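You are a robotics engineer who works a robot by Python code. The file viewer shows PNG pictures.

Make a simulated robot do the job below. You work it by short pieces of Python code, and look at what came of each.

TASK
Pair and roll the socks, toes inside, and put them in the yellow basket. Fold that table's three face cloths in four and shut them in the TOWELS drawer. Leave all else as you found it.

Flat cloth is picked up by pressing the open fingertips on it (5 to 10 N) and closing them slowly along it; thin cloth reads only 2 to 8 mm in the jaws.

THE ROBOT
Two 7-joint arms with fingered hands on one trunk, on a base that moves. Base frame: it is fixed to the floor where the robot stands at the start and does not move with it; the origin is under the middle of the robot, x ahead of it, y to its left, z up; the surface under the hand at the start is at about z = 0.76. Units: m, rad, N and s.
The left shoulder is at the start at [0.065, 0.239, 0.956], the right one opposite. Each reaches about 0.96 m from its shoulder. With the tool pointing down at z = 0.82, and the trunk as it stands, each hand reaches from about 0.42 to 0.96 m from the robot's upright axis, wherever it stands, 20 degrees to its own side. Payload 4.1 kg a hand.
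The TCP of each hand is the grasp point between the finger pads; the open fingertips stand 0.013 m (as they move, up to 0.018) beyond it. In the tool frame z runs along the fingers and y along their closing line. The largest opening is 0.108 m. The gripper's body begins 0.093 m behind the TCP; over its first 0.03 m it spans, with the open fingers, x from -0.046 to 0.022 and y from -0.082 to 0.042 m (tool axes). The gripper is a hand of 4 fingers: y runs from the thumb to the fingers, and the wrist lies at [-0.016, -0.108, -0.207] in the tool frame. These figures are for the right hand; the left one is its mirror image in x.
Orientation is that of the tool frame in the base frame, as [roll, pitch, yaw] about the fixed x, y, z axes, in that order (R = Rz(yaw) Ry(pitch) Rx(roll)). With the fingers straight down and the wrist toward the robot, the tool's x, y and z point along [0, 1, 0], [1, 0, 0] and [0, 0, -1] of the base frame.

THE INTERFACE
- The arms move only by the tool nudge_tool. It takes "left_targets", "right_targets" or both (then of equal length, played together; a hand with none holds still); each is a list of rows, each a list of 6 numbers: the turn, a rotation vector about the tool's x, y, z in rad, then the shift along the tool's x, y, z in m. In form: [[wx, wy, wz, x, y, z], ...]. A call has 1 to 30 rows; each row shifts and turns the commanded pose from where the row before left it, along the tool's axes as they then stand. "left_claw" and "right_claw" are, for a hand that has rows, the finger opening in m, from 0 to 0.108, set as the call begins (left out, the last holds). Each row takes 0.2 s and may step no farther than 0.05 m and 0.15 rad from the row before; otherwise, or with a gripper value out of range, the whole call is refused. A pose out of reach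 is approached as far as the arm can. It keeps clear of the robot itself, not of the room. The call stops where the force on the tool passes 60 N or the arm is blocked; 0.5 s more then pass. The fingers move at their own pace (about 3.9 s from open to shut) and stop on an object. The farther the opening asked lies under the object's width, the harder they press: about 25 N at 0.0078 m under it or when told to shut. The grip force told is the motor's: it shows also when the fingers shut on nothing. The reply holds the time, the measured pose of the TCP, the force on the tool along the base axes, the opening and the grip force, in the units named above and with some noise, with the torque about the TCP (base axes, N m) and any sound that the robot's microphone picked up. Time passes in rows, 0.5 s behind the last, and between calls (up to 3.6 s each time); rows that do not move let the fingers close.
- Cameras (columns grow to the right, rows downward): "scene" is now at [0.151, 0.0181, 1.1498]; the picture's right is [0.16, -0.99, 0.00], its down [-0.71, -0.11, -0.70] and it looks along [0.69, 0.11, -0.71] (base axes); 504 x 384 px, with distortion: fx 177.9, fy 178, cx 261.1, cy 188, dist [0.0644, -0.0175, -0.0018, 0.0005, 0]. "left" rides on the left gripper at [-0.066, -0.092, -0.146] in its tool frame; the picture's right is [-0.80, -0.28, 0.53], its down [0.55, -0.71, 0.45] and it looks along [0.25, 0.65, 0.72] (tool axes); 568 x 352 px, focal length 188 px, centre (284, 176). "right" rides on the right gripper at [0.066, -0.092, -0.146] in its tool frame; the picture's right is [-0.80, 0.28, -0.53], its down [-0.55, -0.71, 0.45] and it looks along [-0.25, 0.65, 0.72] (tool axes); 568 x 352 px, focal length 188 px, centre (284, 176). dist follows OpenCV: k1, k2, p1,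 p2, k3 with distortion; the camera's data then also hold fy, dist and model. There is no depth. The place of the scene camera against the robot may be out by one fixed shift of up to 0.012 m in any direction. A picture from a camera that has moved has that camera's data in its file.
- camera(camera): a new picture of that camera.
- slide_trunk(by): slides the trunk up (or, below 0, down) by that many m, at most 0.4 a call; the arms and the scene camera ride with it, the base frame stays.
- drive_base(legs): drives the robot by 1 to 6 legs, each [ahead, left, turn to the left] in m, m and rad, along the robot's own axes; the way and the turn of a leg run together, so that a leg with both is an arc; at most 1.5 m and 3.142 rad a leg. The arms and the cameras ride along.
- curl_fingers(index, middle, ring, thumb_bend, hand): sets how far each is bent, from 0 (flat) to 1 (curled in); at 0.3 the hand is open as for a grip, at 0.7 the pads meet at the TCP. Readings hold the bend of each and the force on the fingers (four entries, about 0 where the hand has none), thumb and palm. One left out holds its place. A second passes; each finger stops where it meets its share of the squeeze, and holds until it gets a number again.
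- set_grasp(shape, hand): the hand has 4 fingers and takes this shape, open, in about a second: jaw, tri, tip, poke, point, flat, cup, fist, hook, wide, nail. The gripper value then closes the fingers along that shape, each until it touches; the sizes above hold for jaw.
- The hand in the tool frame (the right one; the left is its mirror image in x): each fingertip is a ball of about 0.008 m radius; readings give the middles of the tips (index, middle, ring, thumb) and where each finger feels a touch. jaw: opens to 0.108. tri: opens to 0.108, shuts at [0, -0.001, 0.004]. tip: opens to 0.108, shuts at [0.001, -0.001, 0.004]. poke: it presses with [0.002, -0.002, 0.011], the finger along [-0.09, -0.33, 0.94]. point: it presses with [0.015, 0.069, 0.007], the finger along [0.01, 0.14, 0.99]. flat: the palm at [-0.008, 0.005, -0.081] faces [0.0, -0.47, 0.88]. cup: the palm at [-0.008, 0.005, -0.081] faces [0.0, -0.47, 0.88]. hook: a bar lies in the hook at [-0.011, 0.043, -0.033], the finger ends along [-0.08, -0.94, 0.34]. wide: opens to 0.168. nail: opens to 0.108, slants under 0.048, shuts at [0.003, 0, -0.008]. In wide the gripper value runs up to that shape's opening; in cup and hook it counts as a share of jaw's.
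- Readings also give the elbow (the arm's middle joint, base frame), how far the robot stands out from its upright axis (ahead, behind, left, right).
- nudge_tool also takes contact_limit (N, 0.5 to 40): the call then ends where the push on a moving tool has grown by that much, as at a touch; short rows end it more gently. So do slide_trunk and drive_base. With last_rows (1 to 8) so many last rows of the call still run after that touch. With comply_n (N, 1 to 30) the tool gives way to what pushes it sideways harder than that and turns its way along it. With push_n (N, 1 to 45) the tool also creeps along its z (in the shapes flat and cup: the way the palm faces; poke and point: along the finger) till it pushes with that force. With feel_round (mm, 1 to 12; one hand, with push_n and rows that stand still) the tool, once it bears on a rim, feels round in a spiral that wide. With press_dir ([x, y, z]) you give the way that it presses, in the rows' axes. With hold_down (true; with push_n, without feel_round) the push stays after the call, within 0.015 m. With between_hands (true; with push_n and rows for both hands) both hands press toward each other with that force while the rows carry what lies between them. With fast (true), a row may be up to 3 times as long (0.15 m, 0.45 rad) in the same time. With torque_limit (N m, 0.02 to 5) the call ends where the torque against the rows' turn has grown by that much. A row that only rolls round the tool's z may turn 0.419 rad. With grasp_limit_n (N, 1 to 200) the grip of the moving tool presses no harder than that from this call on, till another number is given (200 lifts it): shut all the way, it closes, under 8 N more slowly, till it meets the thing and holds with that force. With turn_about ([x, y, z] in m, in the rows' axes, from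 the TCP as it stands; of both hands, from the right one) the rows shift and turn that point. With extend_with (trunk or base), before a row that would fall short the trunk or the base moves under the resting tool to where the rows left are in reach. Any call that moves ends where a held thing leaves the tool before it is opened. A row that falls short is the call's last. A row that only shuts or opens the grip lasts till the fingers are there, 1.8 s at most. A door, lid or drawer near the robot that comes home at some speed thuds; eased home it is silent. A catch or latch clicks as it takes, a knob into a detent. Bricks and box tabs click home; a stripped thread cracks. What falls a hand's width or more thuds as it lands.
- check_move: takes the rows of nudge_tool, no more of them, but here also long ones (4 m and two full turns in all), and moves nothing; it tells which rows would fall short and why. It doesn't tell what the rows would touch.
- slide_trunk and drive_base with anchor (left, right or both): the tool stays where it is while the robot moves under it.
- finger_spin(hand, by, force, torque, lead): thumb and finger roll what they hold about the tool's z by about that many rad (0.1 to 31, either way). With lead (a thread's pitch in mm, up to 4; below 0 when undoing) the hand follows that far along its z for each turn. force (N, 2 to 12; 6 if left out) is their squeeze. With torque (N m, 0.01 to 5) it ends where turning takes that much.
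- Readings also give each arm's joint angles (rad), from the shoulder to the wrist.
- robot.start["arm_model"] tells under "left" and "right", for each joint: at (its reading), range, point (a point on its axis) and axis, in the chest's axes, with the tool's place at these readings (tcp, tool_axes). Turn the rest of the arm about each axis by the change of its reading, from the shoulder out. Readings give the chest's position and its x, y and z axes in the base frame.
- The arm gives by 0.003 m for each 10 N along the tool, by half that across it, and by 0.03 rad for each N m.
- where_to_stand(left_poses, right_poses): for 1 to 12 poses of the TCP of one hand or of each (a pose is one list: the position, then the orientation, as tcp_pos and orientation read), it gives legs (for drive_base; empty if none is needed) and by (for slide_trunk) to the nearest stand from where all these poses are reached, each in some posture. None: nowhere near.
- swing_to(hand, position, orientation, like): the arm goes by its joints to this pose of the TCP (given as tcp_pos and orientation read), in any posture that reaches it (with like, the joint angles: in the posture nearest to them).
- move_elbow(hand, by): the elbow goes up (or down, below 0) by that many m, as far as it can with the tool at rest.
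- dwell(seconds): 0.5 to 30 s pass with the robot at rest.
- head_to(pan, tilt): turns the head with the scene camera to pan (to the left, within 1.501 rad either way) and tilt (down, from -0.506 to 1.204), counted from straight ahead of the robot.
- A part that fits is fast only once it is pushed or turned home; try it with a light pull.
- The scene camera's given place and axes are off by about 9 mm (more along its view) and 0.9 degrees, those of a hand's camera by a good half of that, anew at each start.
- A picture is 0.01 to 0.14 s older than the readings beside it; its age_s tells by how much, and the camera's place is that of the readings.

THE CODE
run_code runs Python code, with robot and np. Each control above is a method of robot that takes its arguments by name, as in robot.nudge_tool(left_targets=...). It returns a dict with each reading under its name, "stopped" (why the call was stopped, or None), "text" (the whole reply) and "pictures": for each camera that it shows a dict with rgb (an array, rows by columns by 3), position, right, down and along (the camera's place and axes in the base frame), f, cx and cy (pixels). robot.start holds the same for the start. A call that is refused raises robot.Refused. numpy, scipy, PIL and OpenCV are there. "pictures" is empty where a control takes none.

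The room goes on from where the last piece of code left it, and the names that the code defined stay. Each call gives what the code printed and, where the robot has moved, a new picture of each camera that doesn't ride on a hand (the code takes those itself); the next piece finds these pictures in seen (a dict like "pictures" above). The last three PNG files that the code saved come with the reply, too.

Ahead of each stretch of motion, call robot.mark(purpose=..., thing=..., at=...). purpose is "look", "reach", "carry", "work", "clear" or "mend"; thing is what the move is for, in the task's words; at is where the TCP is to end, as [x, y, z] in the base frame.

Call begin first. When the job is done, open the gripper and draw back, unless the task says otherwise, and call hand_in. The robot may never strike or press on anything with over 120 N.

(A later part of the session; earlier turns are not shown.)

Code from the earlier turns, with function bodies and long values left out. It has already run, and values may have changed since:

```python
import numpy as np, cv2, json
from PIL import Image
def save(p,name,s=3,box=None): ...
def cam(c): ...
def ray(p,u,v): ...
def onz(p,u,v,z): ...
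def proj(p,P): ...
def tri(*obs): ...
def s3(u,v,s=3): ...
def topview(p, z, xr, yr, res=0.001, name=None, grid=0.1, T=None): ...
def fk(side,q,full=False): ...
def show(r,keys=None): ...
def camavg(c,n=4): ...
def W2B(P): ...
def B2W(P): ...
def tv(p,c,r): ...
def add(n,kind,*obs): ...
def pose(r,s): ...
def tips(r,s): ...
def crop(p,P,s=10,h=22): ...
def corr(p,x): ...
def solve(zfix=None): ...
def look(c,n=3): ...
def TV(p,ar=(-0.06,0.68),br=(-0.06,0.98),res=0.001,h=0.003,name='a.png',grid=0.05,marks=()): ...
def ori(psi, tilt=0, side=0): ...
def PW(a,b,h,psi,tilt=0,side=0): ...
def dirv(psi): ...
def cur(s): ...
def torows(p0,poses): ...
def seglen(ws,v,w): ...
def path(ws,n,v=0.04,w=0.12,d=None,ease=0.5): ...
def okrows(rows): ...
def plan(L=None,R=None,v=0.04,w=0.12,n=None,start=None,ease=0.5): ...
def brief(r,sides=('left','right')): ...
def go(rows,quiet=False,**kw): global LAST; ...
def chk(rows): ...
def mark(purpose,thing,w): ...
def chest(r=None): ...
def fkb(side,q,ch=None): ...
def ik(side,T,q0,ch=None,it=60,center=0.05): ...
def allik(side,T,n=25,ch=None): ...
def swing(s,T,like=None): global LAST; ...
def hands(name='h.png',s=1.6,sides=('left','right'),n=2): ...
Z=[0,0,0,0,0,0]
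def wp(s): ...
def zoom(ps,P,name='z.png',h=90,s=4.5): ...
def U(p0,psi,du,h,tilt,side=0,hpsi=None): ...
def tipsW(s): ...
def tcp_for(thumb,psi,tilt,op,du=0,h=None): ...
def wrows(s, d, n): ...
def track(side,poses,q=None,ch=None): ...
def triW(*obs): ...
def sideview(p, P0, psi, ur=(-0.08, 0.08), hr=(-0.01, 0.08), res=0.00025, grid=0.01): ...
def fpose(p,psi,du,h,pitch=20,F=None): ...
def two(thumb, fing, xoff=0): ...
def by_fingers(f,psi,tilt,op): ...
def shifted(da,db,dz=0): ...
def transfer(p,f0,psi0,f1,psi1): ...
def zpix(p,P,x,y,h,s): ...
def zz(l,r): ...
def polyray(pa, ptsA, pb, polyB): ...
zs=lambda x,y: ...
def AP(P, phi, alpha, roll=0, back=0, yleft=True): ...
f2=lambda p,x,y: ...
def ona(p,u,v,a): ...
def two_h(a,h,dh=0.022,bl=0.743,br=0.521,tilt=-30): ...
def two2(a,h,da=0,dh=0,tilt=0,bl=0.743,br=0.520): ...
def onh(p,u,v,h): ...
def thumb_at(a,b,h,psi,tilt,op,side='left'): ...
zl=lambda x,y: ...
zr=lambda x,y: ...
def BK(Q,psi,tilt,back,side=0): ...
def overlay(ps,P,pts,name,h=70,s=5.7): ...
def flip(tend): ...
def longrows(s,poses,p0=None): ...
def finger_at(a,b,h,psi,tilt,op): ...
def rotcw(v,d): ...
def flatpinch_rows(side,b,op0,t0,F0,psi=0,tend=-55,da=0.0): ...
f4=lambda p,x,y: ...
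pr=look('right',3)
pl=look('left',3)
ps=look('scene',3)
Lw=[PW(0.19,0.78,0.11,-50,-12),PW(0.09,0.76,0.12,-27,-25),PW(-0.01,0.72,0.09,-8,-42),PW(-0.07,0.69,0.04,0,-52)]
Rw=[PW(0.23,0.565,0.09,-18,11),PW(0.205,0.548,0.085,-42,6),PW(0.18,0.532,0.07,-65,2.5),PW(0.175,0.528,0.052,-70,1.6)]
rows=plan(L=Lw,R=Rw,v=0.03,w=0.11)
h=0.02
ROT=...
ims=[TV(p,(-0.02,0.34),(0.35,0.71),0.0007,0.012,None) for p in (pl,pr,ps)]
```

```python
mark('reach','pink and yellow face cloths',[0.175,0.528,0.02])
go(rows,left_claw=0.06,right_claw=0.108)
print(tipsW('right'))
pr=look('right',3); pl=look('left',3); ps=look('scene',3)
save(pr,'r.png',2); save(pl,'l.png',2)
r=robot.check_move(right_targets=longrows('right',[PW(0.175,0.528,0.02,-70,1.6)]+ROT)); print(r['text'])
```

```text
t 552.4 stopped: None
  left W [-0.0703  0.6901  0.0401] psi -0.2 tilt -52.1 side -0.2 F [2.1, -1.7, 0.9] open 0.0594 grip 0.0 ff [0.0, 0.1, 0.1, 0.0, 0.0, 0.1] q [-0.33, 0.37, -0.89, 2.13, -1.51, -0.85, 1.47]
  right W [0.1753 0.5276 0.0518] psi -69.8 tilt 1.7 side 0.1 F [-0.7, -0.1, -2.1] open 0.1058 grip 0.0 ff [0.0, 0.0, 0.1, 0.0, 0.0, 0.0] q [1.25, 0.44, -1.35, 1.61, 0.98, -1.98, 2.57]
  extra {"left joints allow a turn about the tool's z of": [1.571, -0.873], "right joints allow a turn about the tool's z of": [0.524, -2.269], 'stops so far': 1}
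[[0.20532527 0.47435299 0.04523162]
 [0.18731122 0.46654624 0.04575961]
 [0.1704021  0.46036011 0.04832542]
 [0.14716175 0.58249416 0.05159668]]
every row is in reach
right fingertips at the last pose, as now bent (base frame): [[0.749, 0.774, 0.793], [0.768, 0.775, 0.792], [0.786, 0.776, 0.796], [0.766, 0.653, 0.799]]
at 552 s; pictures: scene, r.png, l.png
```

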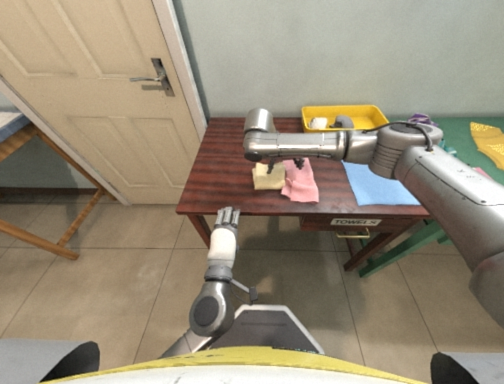

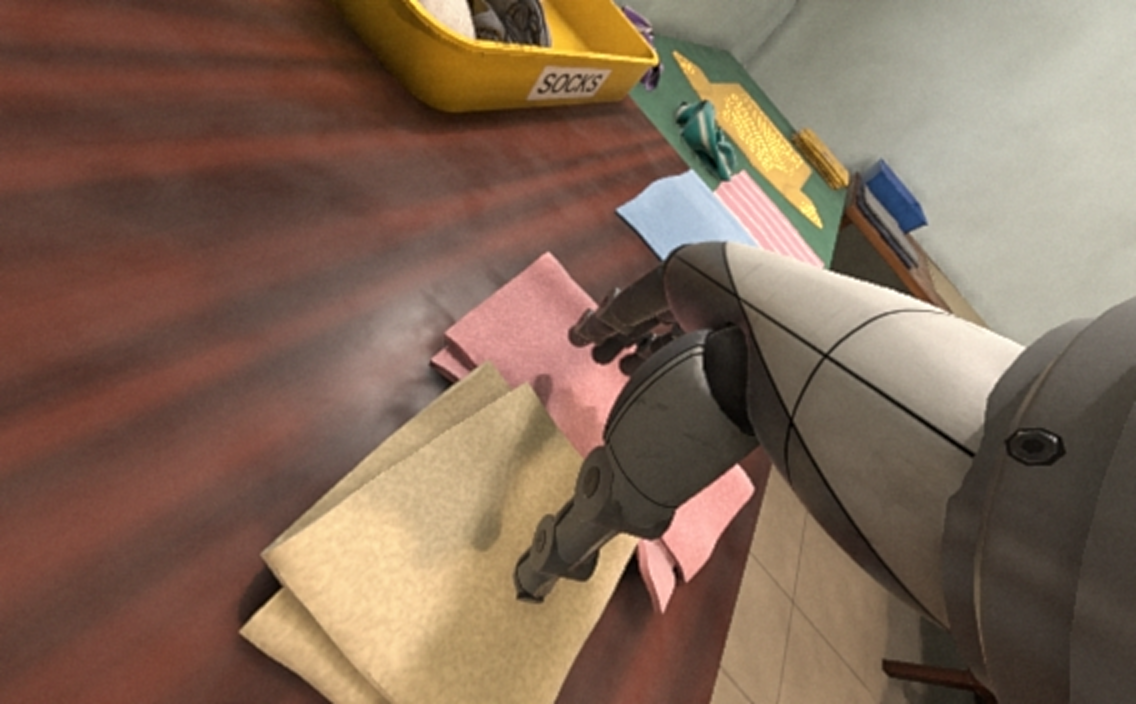

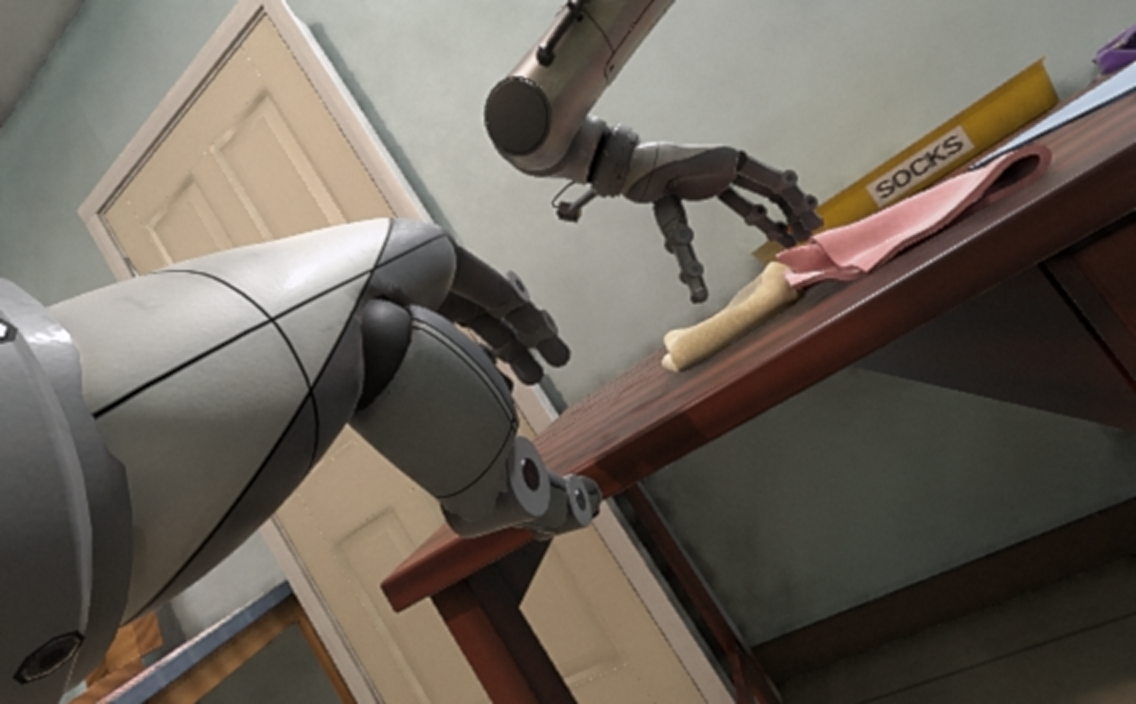

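```python
go(plan(R=[PW(0.175,0.528,0.024,-70,1.5)],n=4),quiet=True)
go({'right_targets':[Z]*5},push_n=5)
print(tipsW('right')); h=float(wp('right')[2])
mark('work','pink and yellow face cloths',[0.172,0.56,h])
rows=plan(R=[PW(0.175,0.54,h,-30,1.5),PW(0.172,0.56,h,15,1.5)],v=0.011,w=0.075,ease=0.3)
go(rows,push_n=4)
print(tipsW('right'))
pr=look('right',3); pl=look('left',3); ps=look('scene',3)
save(pr,'r.png',2); save(pl,'l.png',2); save(ps,'s.png',6,(210,130,350,240))
```

```text
t 554.9 stopped: None
  right W [0.1751 0.528  0.0193] psi -69.7 tilt 1.7 side 0.2 F [-0.6, 0.6, 5.1] open 0.105 grip 0.2 ff [0.0, 0.0, 0.0, 0.1, 0.0, 0.0] q [1.3, 0.44, -1.49, 1.57, 1.05, -1.85, 2.63]
  extra {'left_mean force': [2.21, -1.62, 1.07], 'right_mean force': [-0.24, 0.78, 2.02], "right joints allow a turn about the tool's z of": [0.524, -6.283], 'stops so far': 1}
[[0.20533793 0.4728866  0.0130862 ]
 [0.18685755 0.46634184 0.01413579]
 [0.1703759  0.46072994 0.01579763]
 [0.14713126 0.58302827 0.01859326]]
t 559.4 stopped: None
  right W [0.1727 0.5599 0.0206] psi 14.6 tilt 1.3 side -0.2 F [-1.0, -1.1, 1.6] open 0.0992 grip 0.1 ff [0.1, 0.0, 0.1, 0.0, 0.0, 0.0] q [1.32, 0.71, -1.69, 1.85, 0.62, -1.01, 1.56]
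  extra {"right joints allow a turn about the tool's z of": [2.094, -2.443], 'stops so far': 1}
[[0.22223419 0.5818007  0.01346457]
 [0.23448368 0.56629577 0.01513994]
 [0.23918135 0.5485133  0.01769449]
 [0.11831577 0.53806904 0.01953534]]
at 560 s; pictures: scene, r.png, l.png, s.png
```

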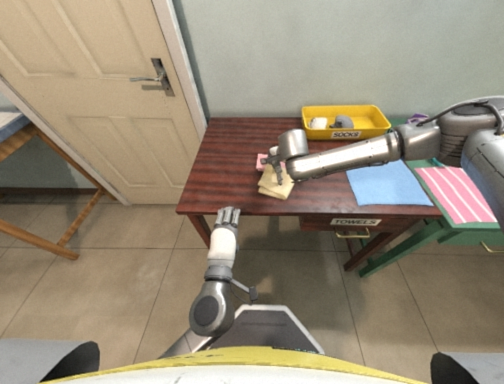

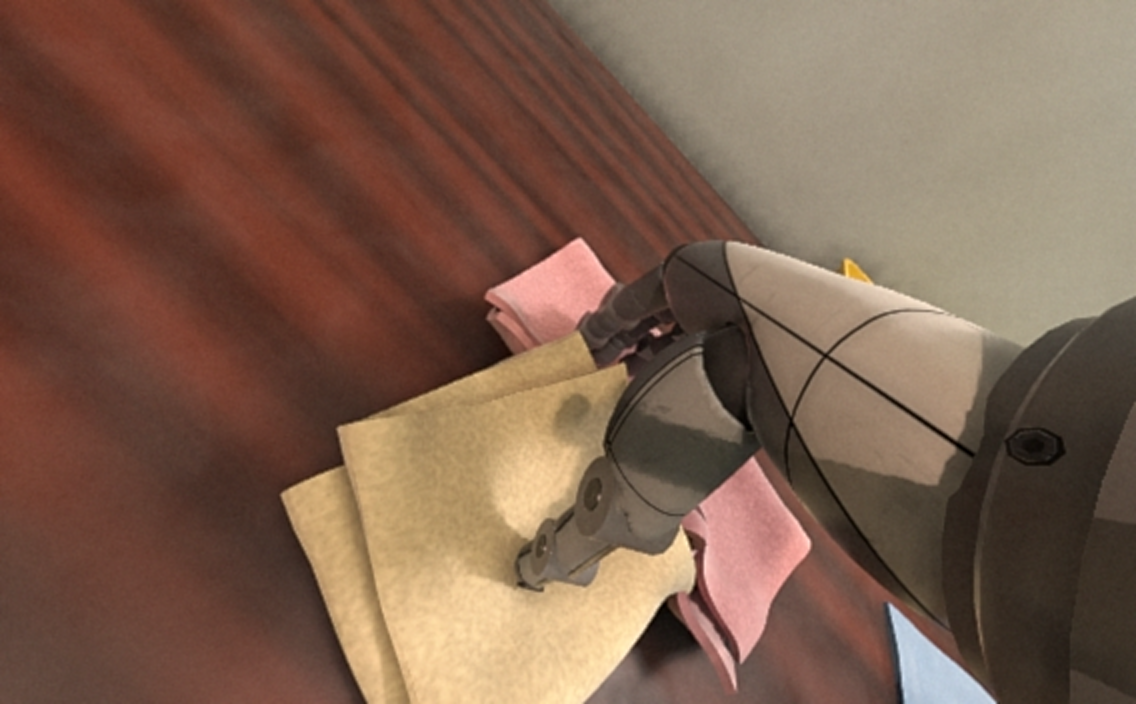

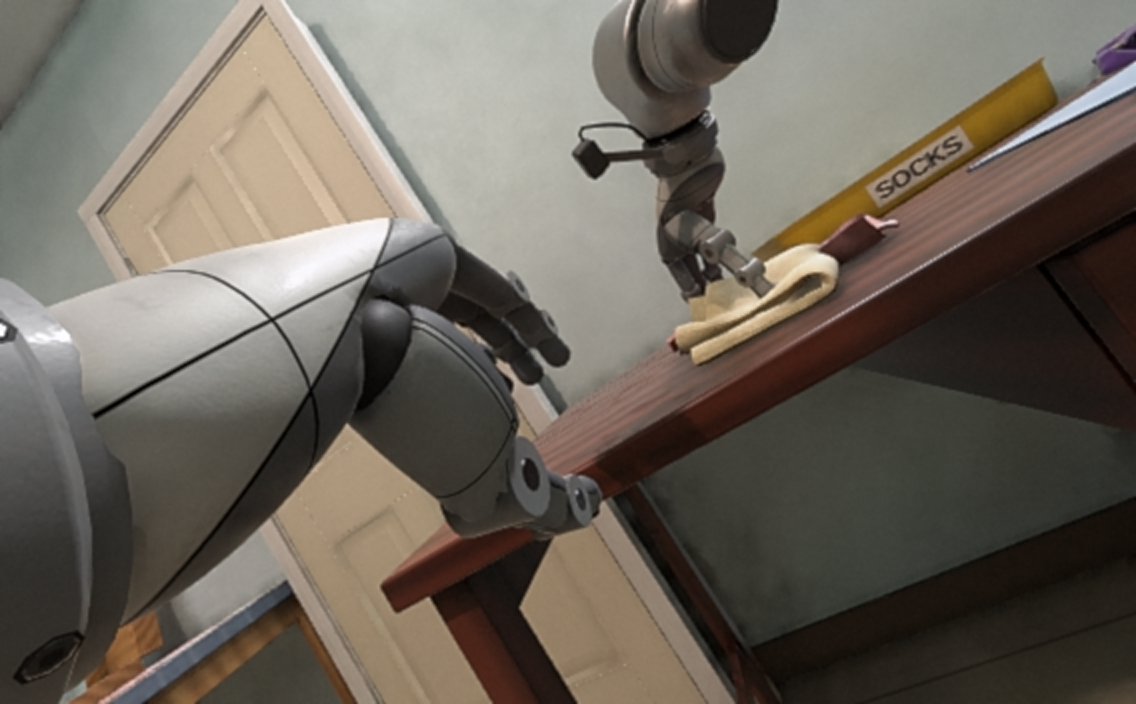

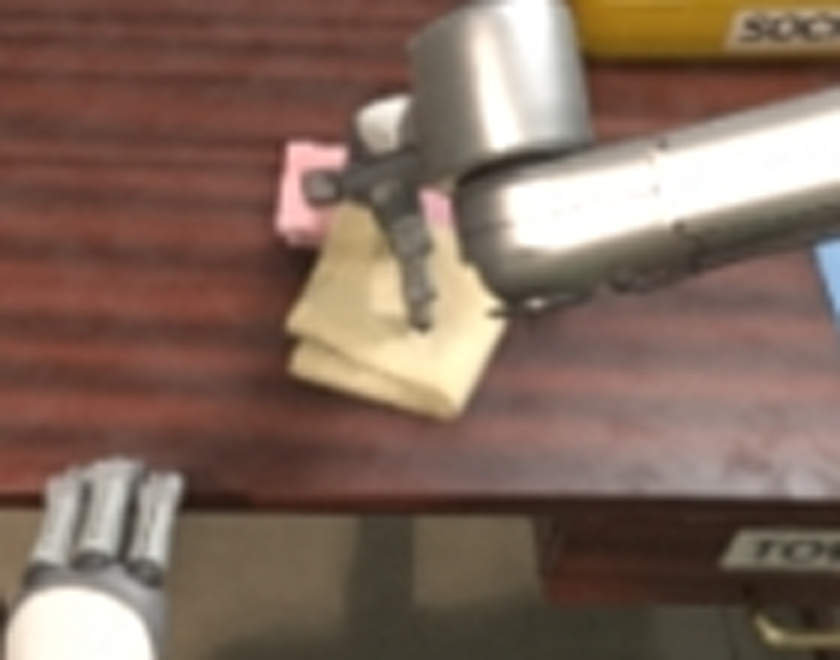

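```python
ims=[TV(p,(0.0,0.36),(0.37,0.73),0.0006,0.014,None) for p in (pr,ps)]
Image.fromarray(np.hstack(ims)).save('a.png')
for n,(x,y,hh) in dict(PLfar=(581,238,0.018),PLtop=(485,297,0.012),PLbot=(487,317,0.004),PRfar=(810,545,0.015),PRtop=(740,660,0.012),PRbot=(735,692,0.02),Ybot=(281,494,0.01),Ytop=(338,427,0.027),Ylink=(580,330,0.03)).items(): print(n,onh(*f2(pr,x,y),hh))
```

```text
PLfar [0.2958 0.6269 0.018 ]
PLtop [0.2031 0.634  0.012 ]
PLbot [0.2008 0.6264 0.004 ]
PRfar [0.2478 0.376  0.015 ]
PRtop [0.1547 0.418  0.012 ]
PRbot [0.1377 0.4273 0.02  ]
Ybot [0.0854 0.6216 0.01  ]
Ytop [0.1068 0.6244 0.027 ]
Ylink [0.2184 0.5864 0.03  ]
at 560 s; pictures: a.png
```

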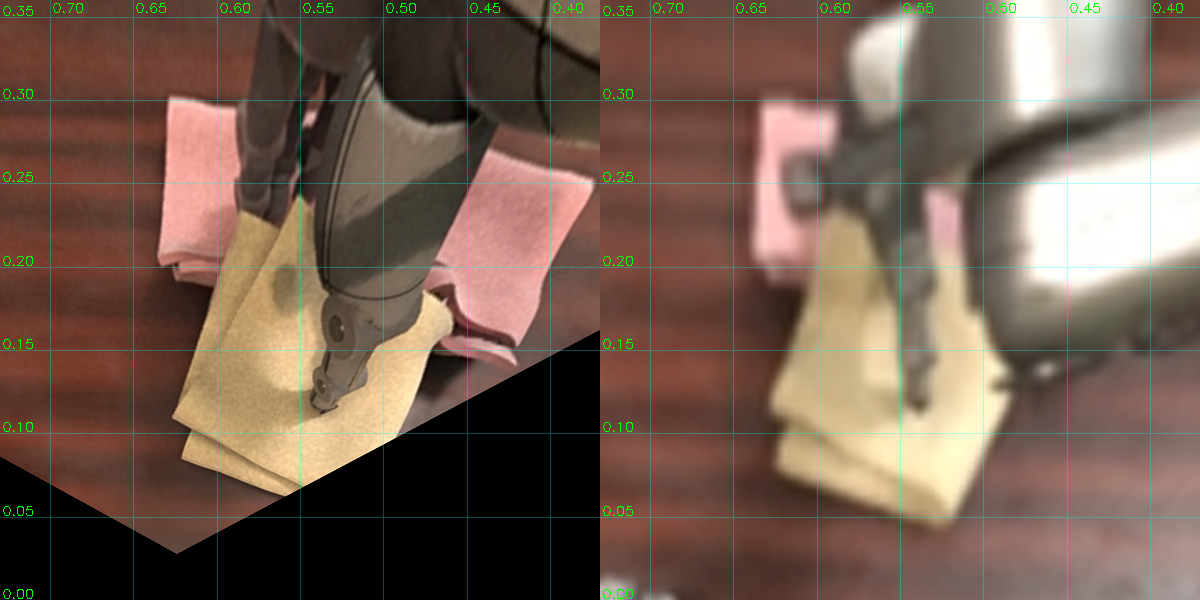

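```python
h=float(wp('right')[2])
mark('work','pink and yellow face cloths',[0.15,0.615,h])
rows=plan(R=[PW(0.166,0.588,h,60,1.5),PW(0.15,0.615,h,108,1.5)],v=0.011,w=0.075,ease=0.3); chk(rows)
go(rows,push_n=4)
print(tipsW('right'))
pr=look('right',3); pl=look('left',3); ps=look('scene',3)
save(pr,'r.png',2); save(pl,'l.png',2)
ims=[TV(p,(-0.04,0.34),(0.42,0.80),0.0006,0.014,None) for p in (pr,ps)]
Image.fromarray(np.hstack(ims)).save('a.png')
```

```text
22 rows: every row is in reach
right fingertips at the last pose, as now bent (base frame): [[0.836, 0.755, 0.79], [0.852, 0.765, 0.792], [0.87, 0.769, 0.795], [0.868, 0.648, 0.797]]
t 565.0 stopped: None
  right W [0.1507 0.6146 0.0205] psi 107.6 tilt 1.5 side -0.1 F [1.5, -0.7, 3.8] open 0.1006 grip 0.0 ff [0.1, 0.1, 0.0, 0.0, 0.1, 0.0] q [1.4, 0.56, -1.51, 1.41, 2.07, -0.88, -1.01]
  extra {"right joints allow a turn about the tool's z of": [0.349, -2.269], 'stops so far': 1}
[[0.12757538 0.66096923 0.01382184]
 [0.14185439 0.67645547 0.01508138]
 [0.15857162 0.68161772 0.01732092]
 [0.17499919 0.56052946 0.01968057]]
at 566 s; pictures: scene, r.png, l.png, a.png
```

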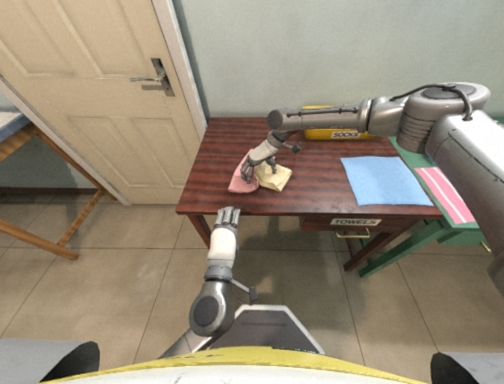

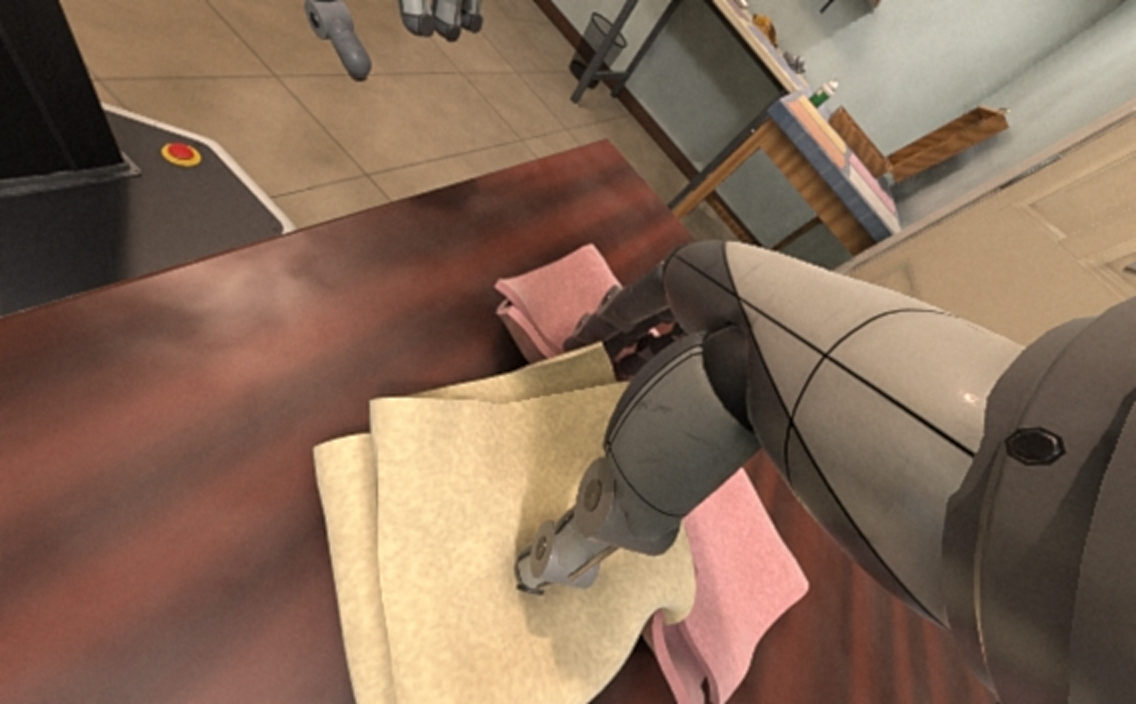

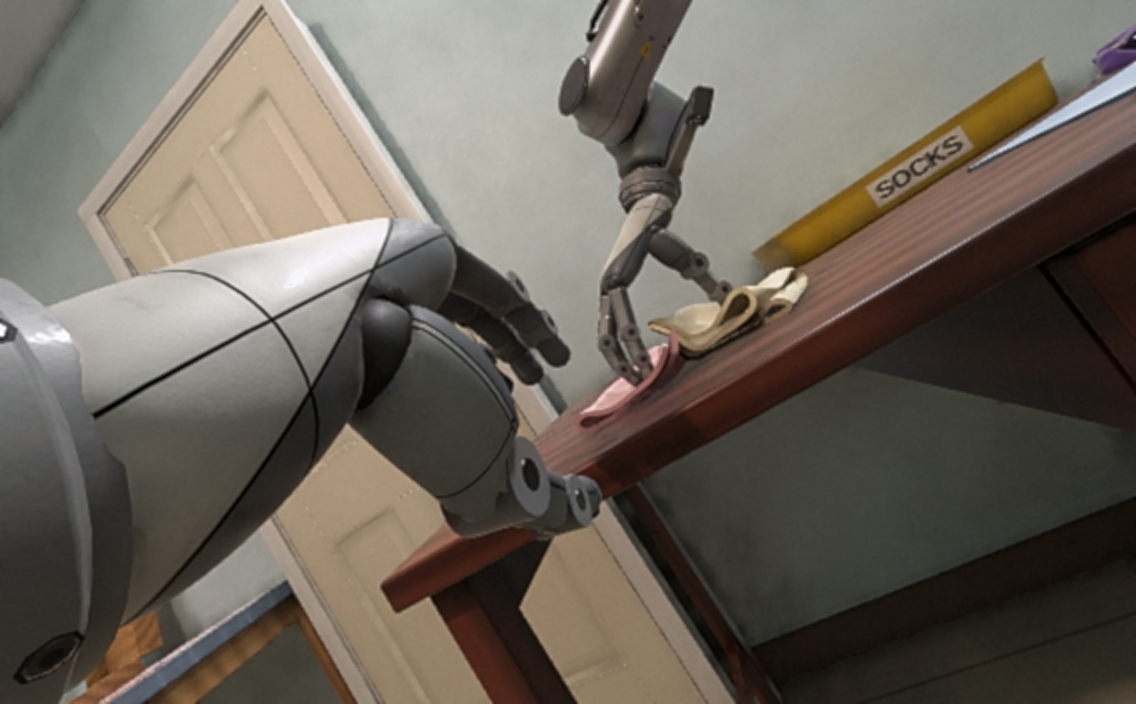

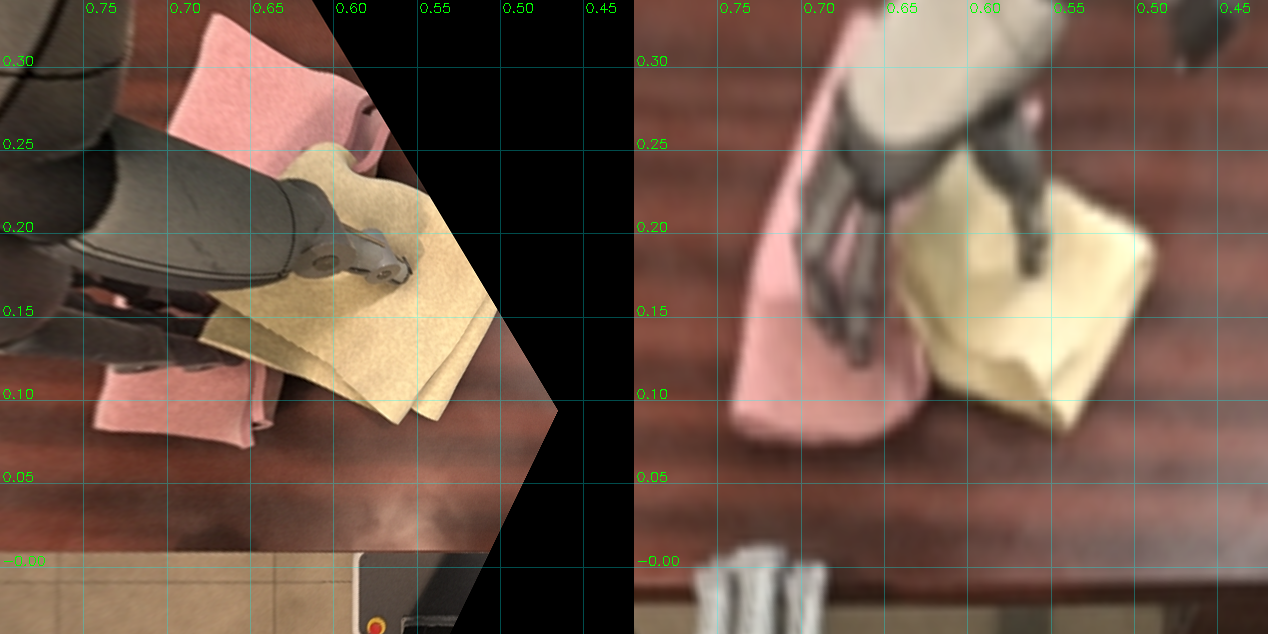

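```python
t=tipsW('right'); F=(t[0]+t[1])/2; opn=0.1006
T0=finger_at(*F,107.6,1.5,opn); off=cur('right')[0]-T0[0]; print(F,off)
def fa(a,b,psi,tilt): 
    T=finger_at(a,b,F[2],psi,tilt,opn); return (T[0]+off,T[1])
Rw=[fa(F[0],F[1],107.6,7),fa(F[0]-0.004,F[1]+0.001,107.6,13),fa(0.075,0.678,108,13)]
rows=plan(R=Rw,v=0.008,w=0.05,ease=0.3); chk(rows)
mark('work','pink face cloth',B2W(Rw[-1][0]))
go(rows,push_n=3.5)
print(tipsW('right'))
pr=look('right',3); pl=look('left',3); ps=look('scene',3)
save(pr,'r.png',2); save(pl,'l.png',2)
ims=[TV(p,(-0.06,0.32),(0.42,0.80),0.0006,0.014,None) for p in (pr,ps)]
Image.fromarray(np.hstack(ims)).save('a.png')
```

```text
[0.13471489 0.66871235 0.01445161] [-0.00138617  0.00163473  0.00052364]
12 rows: every row is in reach
right fingertips at the last pose, as now bent (base frame): [[0.778, 0.774, 0.791], [0.795, 0.785, 0.791], [0.813, 0.789, 0.793], [0.811, 0.669, 0.82]]
t 570.9 stopped: None
  right W [0.0916 0.6271 0.0307] psi 108.0 tilt 12.2 side -0.2 F [1.7, -1.3, 6.8] open 0.1041 grip 0.1 ff [0.0, 0.1, 0.0, 0.0, 0.1, 0.0] q [1.54, 0.56, -1.68, 1.7, 1.83, -0.78, -0.61]
  extra {"right joints allow a turn about the tool's z of": [3.142, -2.618], 'stops so far': 1}
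[[0.06858204 0.67196414 0.01307078]
 [0.0824206  0.68630367 0.01427593]
 [0.09872148 0.69337626 0.01785357]
 [0.11655014 0.57210628 0.04141947]]
at 571 s; pictures: scene, r.png, l.png, a.png
```

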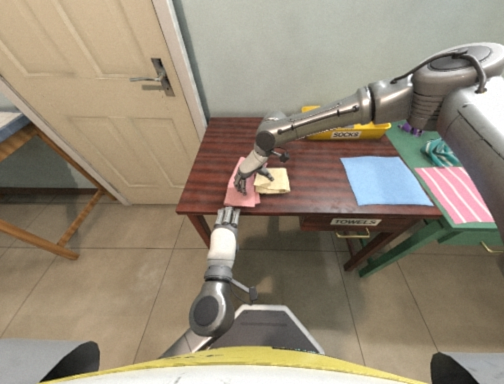

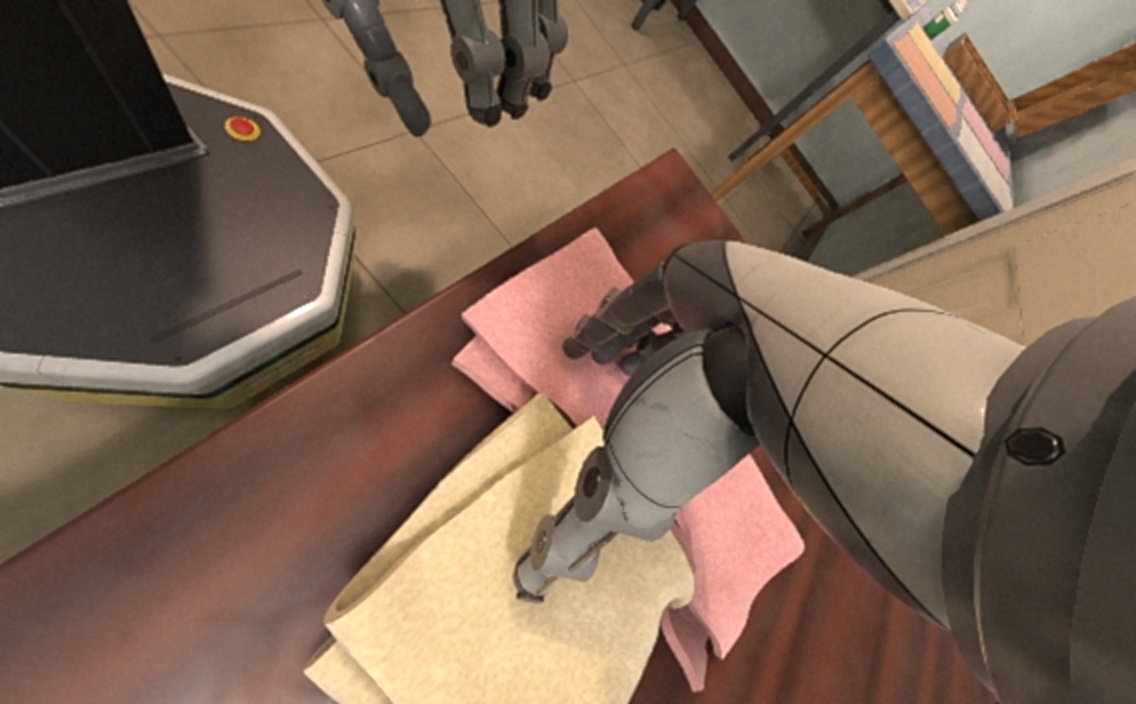

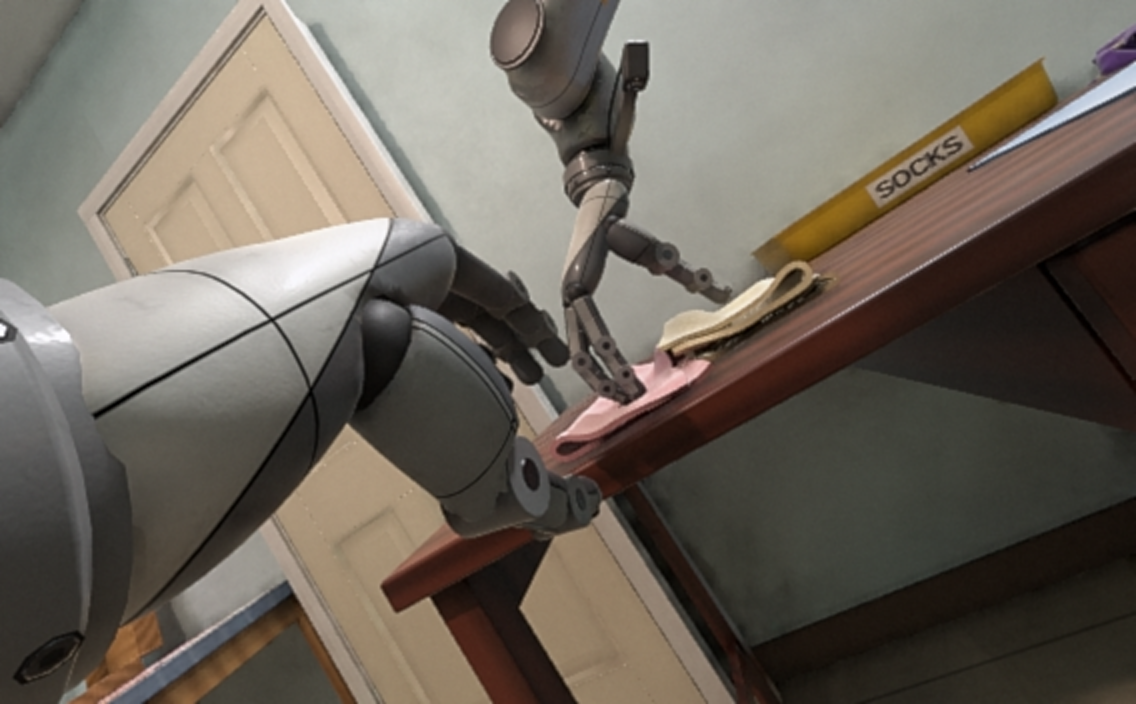

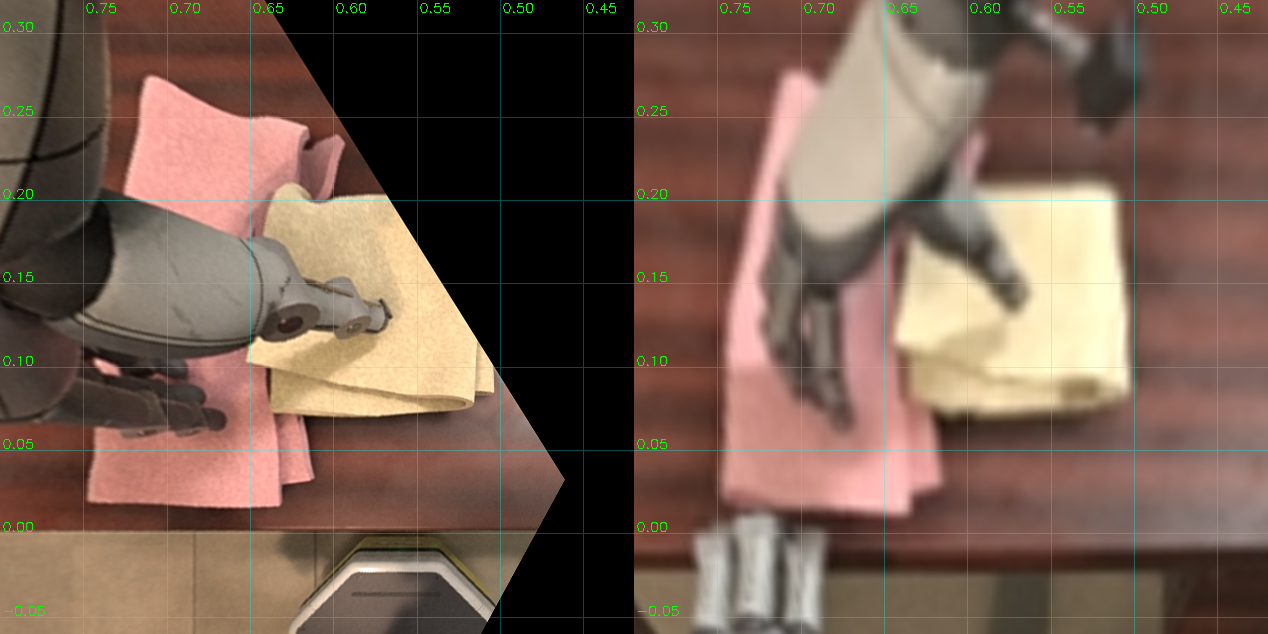

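```python
Rw=[fa(0.025,0.682,108,13)]
rows=plan(R=Rw,v=0.009,ease=0.3)
mark('work','pink face cloth',B2W(Rw[-1][0]))
go(rows,push_n=3.5)
P=wp('right')
Rw=[PW(P[0]+0.003,P[1]-0.002,0.065,106,10),PW(0.08,0.56,0.10,90,3),PW(0.13,0.47,0.11,72,-5)]
rows=plan(R=Rw,v=0.028,w=0.1); chk(rows)
mark('clear','pink face cloth',[0.13,0.47,0.11])
go(rows,right_claw=0.06)
pr=look('right',3); pl=look('left',3); ps=look('scene',3)
save(pr,'r.png',2); save(pl,'l.png',2)
ims=[TV(p,(-0.08,0.30),(0.42,0.80),0.0006,0.01,None) for p in (pr,ps)]
Image.fromarray(np.hstack(ims)).save('a.png')
```

```text
t 572.6 stopped: None
  right W [0.0402 0.6302 0.0316] psi 108.3 tilt 13.1 side 0.1 F [1.2, 1.1, 4.5] open 0.1041 grip 0.1 ff [0.0, 0.1, 0.1, 0.0, 0.1, 0.0] q [1.57, 0.59, -1.74, 1.89, 1.68, -0.72, -0.39]
  extra {"right joints allow a turn about the tool's z of": [2.967, -2.967], 'stops so far': 1}
8 rows: every row is in reach
right fingertips at the last pose, as now bent (base frame): [[0.825, 0.615, 0.886], [0.845, 0.616, 0.889], [0.861, 0.606, 0.892], [0.786, 0.507, 0.881]]
t 575.3 stopped: None
  right W [0.1279 0.4707 0.1088] psi 72.3 tilt -4.2 side 0.0 F [-0.2, 0.4, -1.4] open 0.0606 grip 0.0 ff [0.0, 0.0, 0.0, 0.1, 0.0, 0.0] q [1.49, 1.11, -1.67, 2.0, 1.71, -0.46, -0.21]
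  extra {"right joints allow a turn about the tool's z of": [0.0, -3.142], 'stops so far': 1}
at 575 s; pictures: scene, r.png, l.png, a.png
```

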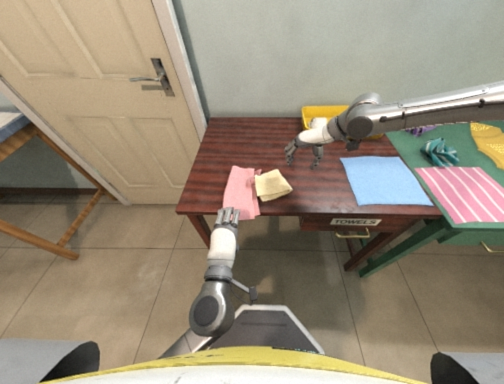

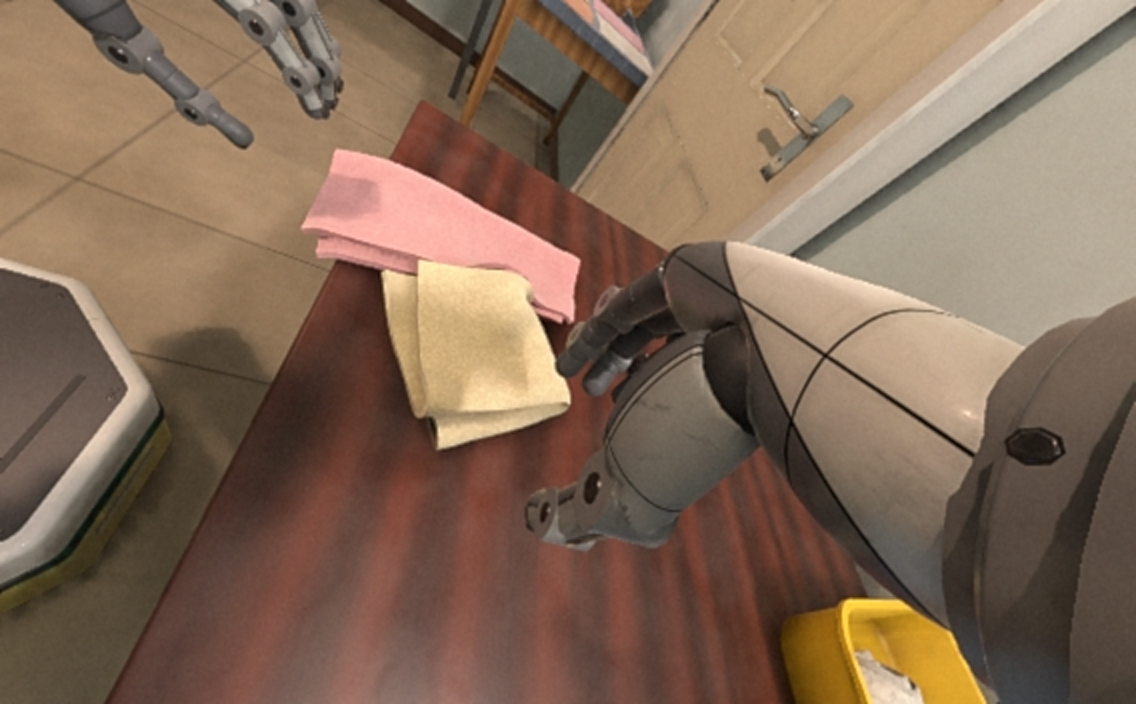

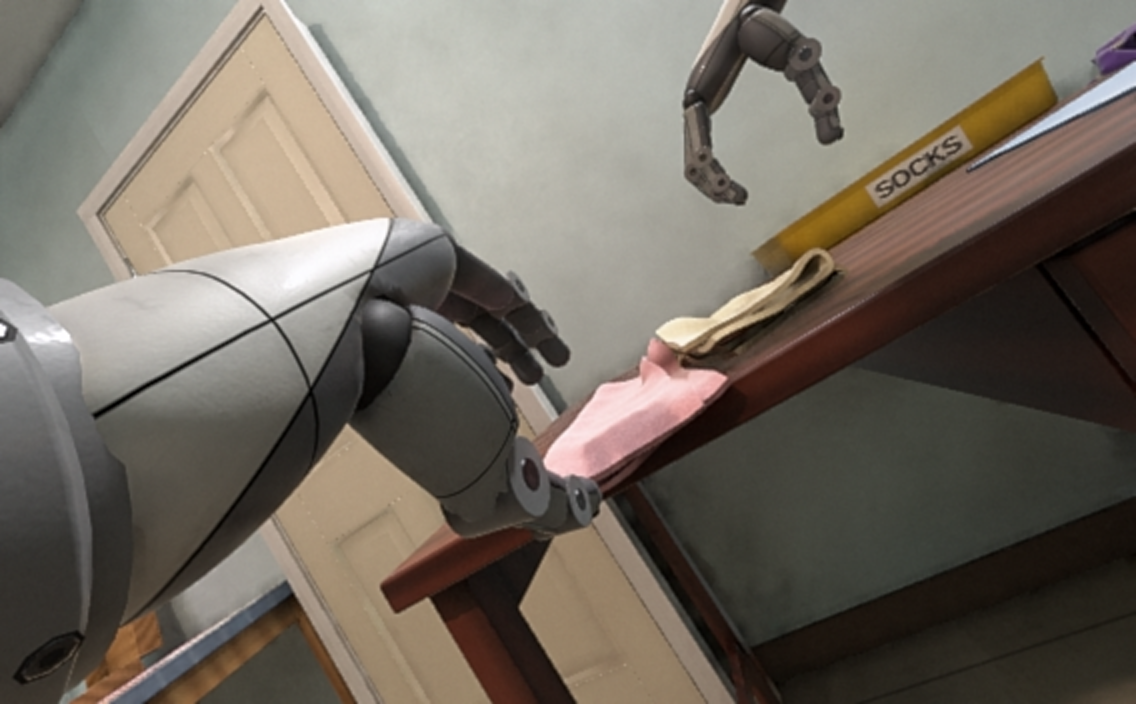

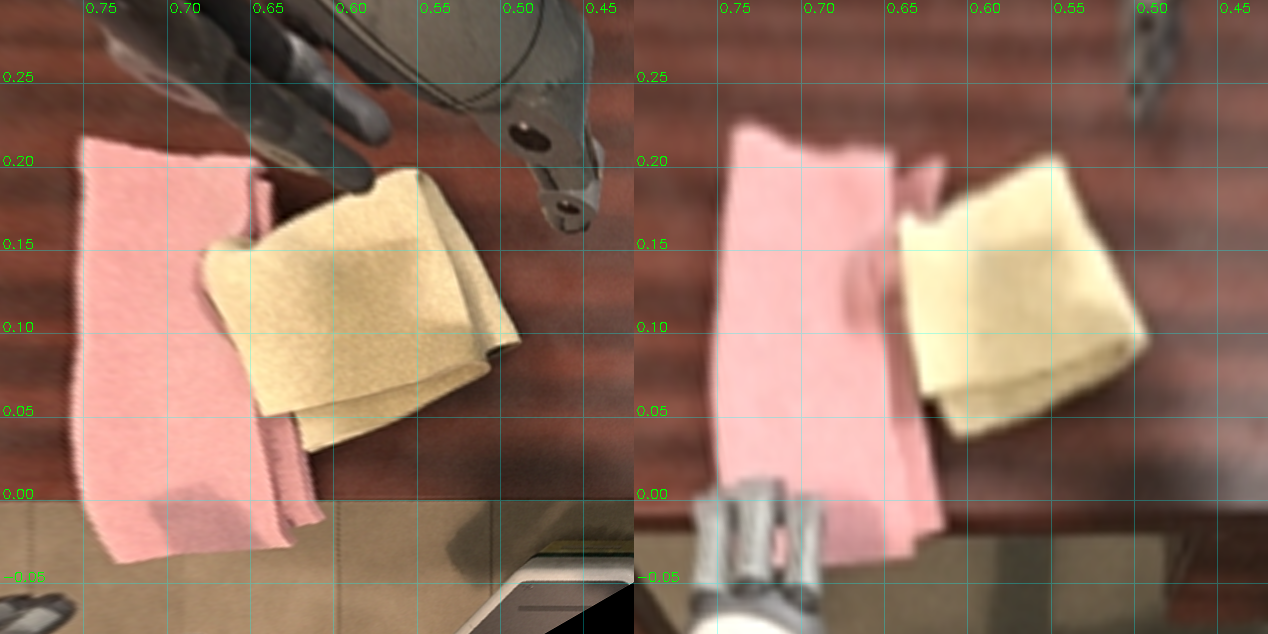

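```python
pr=look('right',6); pl=look('left',6)
zoom([pl,pr],[-0.02,0.675,0.0],'z.png',h=60,s=6)
print('L top corner',triW(f2(pl,727,379),f2(pr,302,228)))
print('L bottom corner',onh(*f2(pr,317,254),0.003))
A=[f2(pr,x,y) for x,y in [(302,228),(313,205),(325,180),(334,153)]]
B=[f2(pl,x,y) for x,y in [(727,379),(700,408),(665,437),(635,456),(600,478)]]
print(polyray(pr,A,pl,B))
```

```text
L top corner (array([-0.0264,  0.6186,  0.0118]), [0.0041, 0.0041])
L bottom corner [-0.0131  0.6142  0.003 ]
[(array([-0.0285,  0.6313,  0.0045]), 0.2), (array([-3.190e-02,  6.635e-01, -1.000e-04]), 0.1), (array([-0.0348,  0.6984, -0.0009]), 0.2), (array([-0.0353,  0.7148,  0.0157]), 19.1)]
at 575 s; pictures: z.png
```

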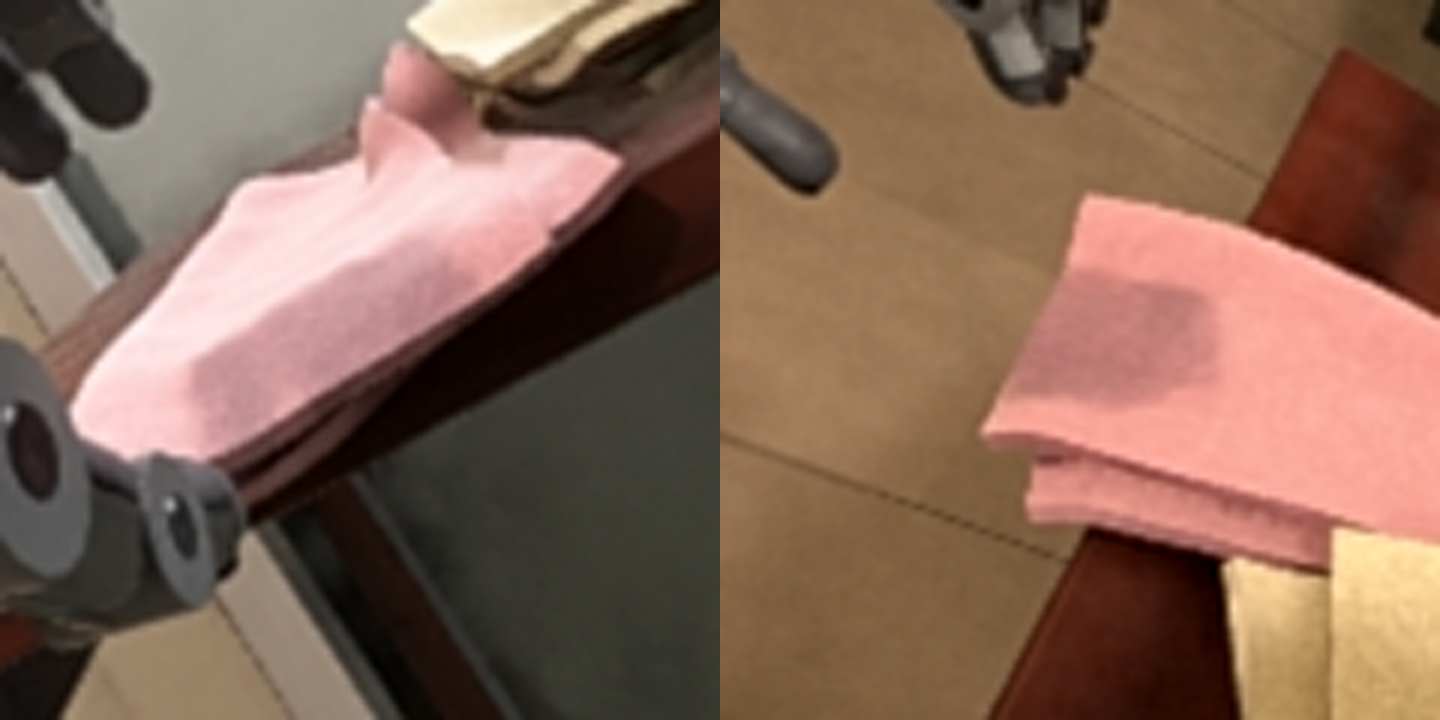

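```python
b=0.683
mark('reach','pink face cloth',[-0.009,b,0.01])
rows=plan(L=[finger_at(-0.028,0.686,0.032,0,-53,0.06),finger_at(-0.008,b,0.026,0,-54,0.06),finger_at(0.012,b,0.026,0,-54,0.06)],v=0.014); chk(rows)
go(rows,quiet=True); print(tipsW('left'))
rows={'left_targets':flatpinch_rows('left',b,0.06,-54,(0.012,0.026))+[Z]}
go(rows,left_claw=0.0)
print(tipsW('left'))
pr=look('right',3); pl=look('left',3)
zoom([pl,pr],[-0.01,0.675,0.005],'z.png',h=60,s=6)
```

```text
6 rows: every row is in reach
left fingertips at the last pose, as now bent (base frame): [[0.726, 0.785, 0.805], [0.729, 0.804, 0.805], [0.73, 0.822, 0.807], [0.683, 0.805, 0.745]]
[[ 0.01198151  0.67362579  0.02545722]
 [ 0.01180018  0.6935255   0.0251953 ]
 [ 0.01060717  0.71062786  0.02778493]
 [-0.03387885  0.68655756 -0.03343757]]
t 580.2 stopped: None
  left W [-0.0111  0.6825  0.0128] psi 0.0 tilt -55.2 side 0.0 F [1.4, -4.1, 6.8] open 0.0 grip 25.3 ff [0.1, 0.0, 0.1, 0.0, 0.0, 0.1] q [-0.2, 0.34, -0.83, 1.95, -1.55, -0.82, 1.62]
  extra {'left_mean force': [2.07, -3.49, 6.45], 'right_mean force': [-0.21, 0.55, -1.32], "left joints allow a turn about the tool's z of": [4.712, -1.047], 'stops so far': 1}
[[-0.00252963  0.6733502   0.01477172]
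 [-0.00266586  0.69285017  0.01510714]
 [-0.01016721  0.71084865  0.01325384]
 [-0.01347172  0.68254797  0.00410768]]
at 580 s; pictures: scene, z.png
```

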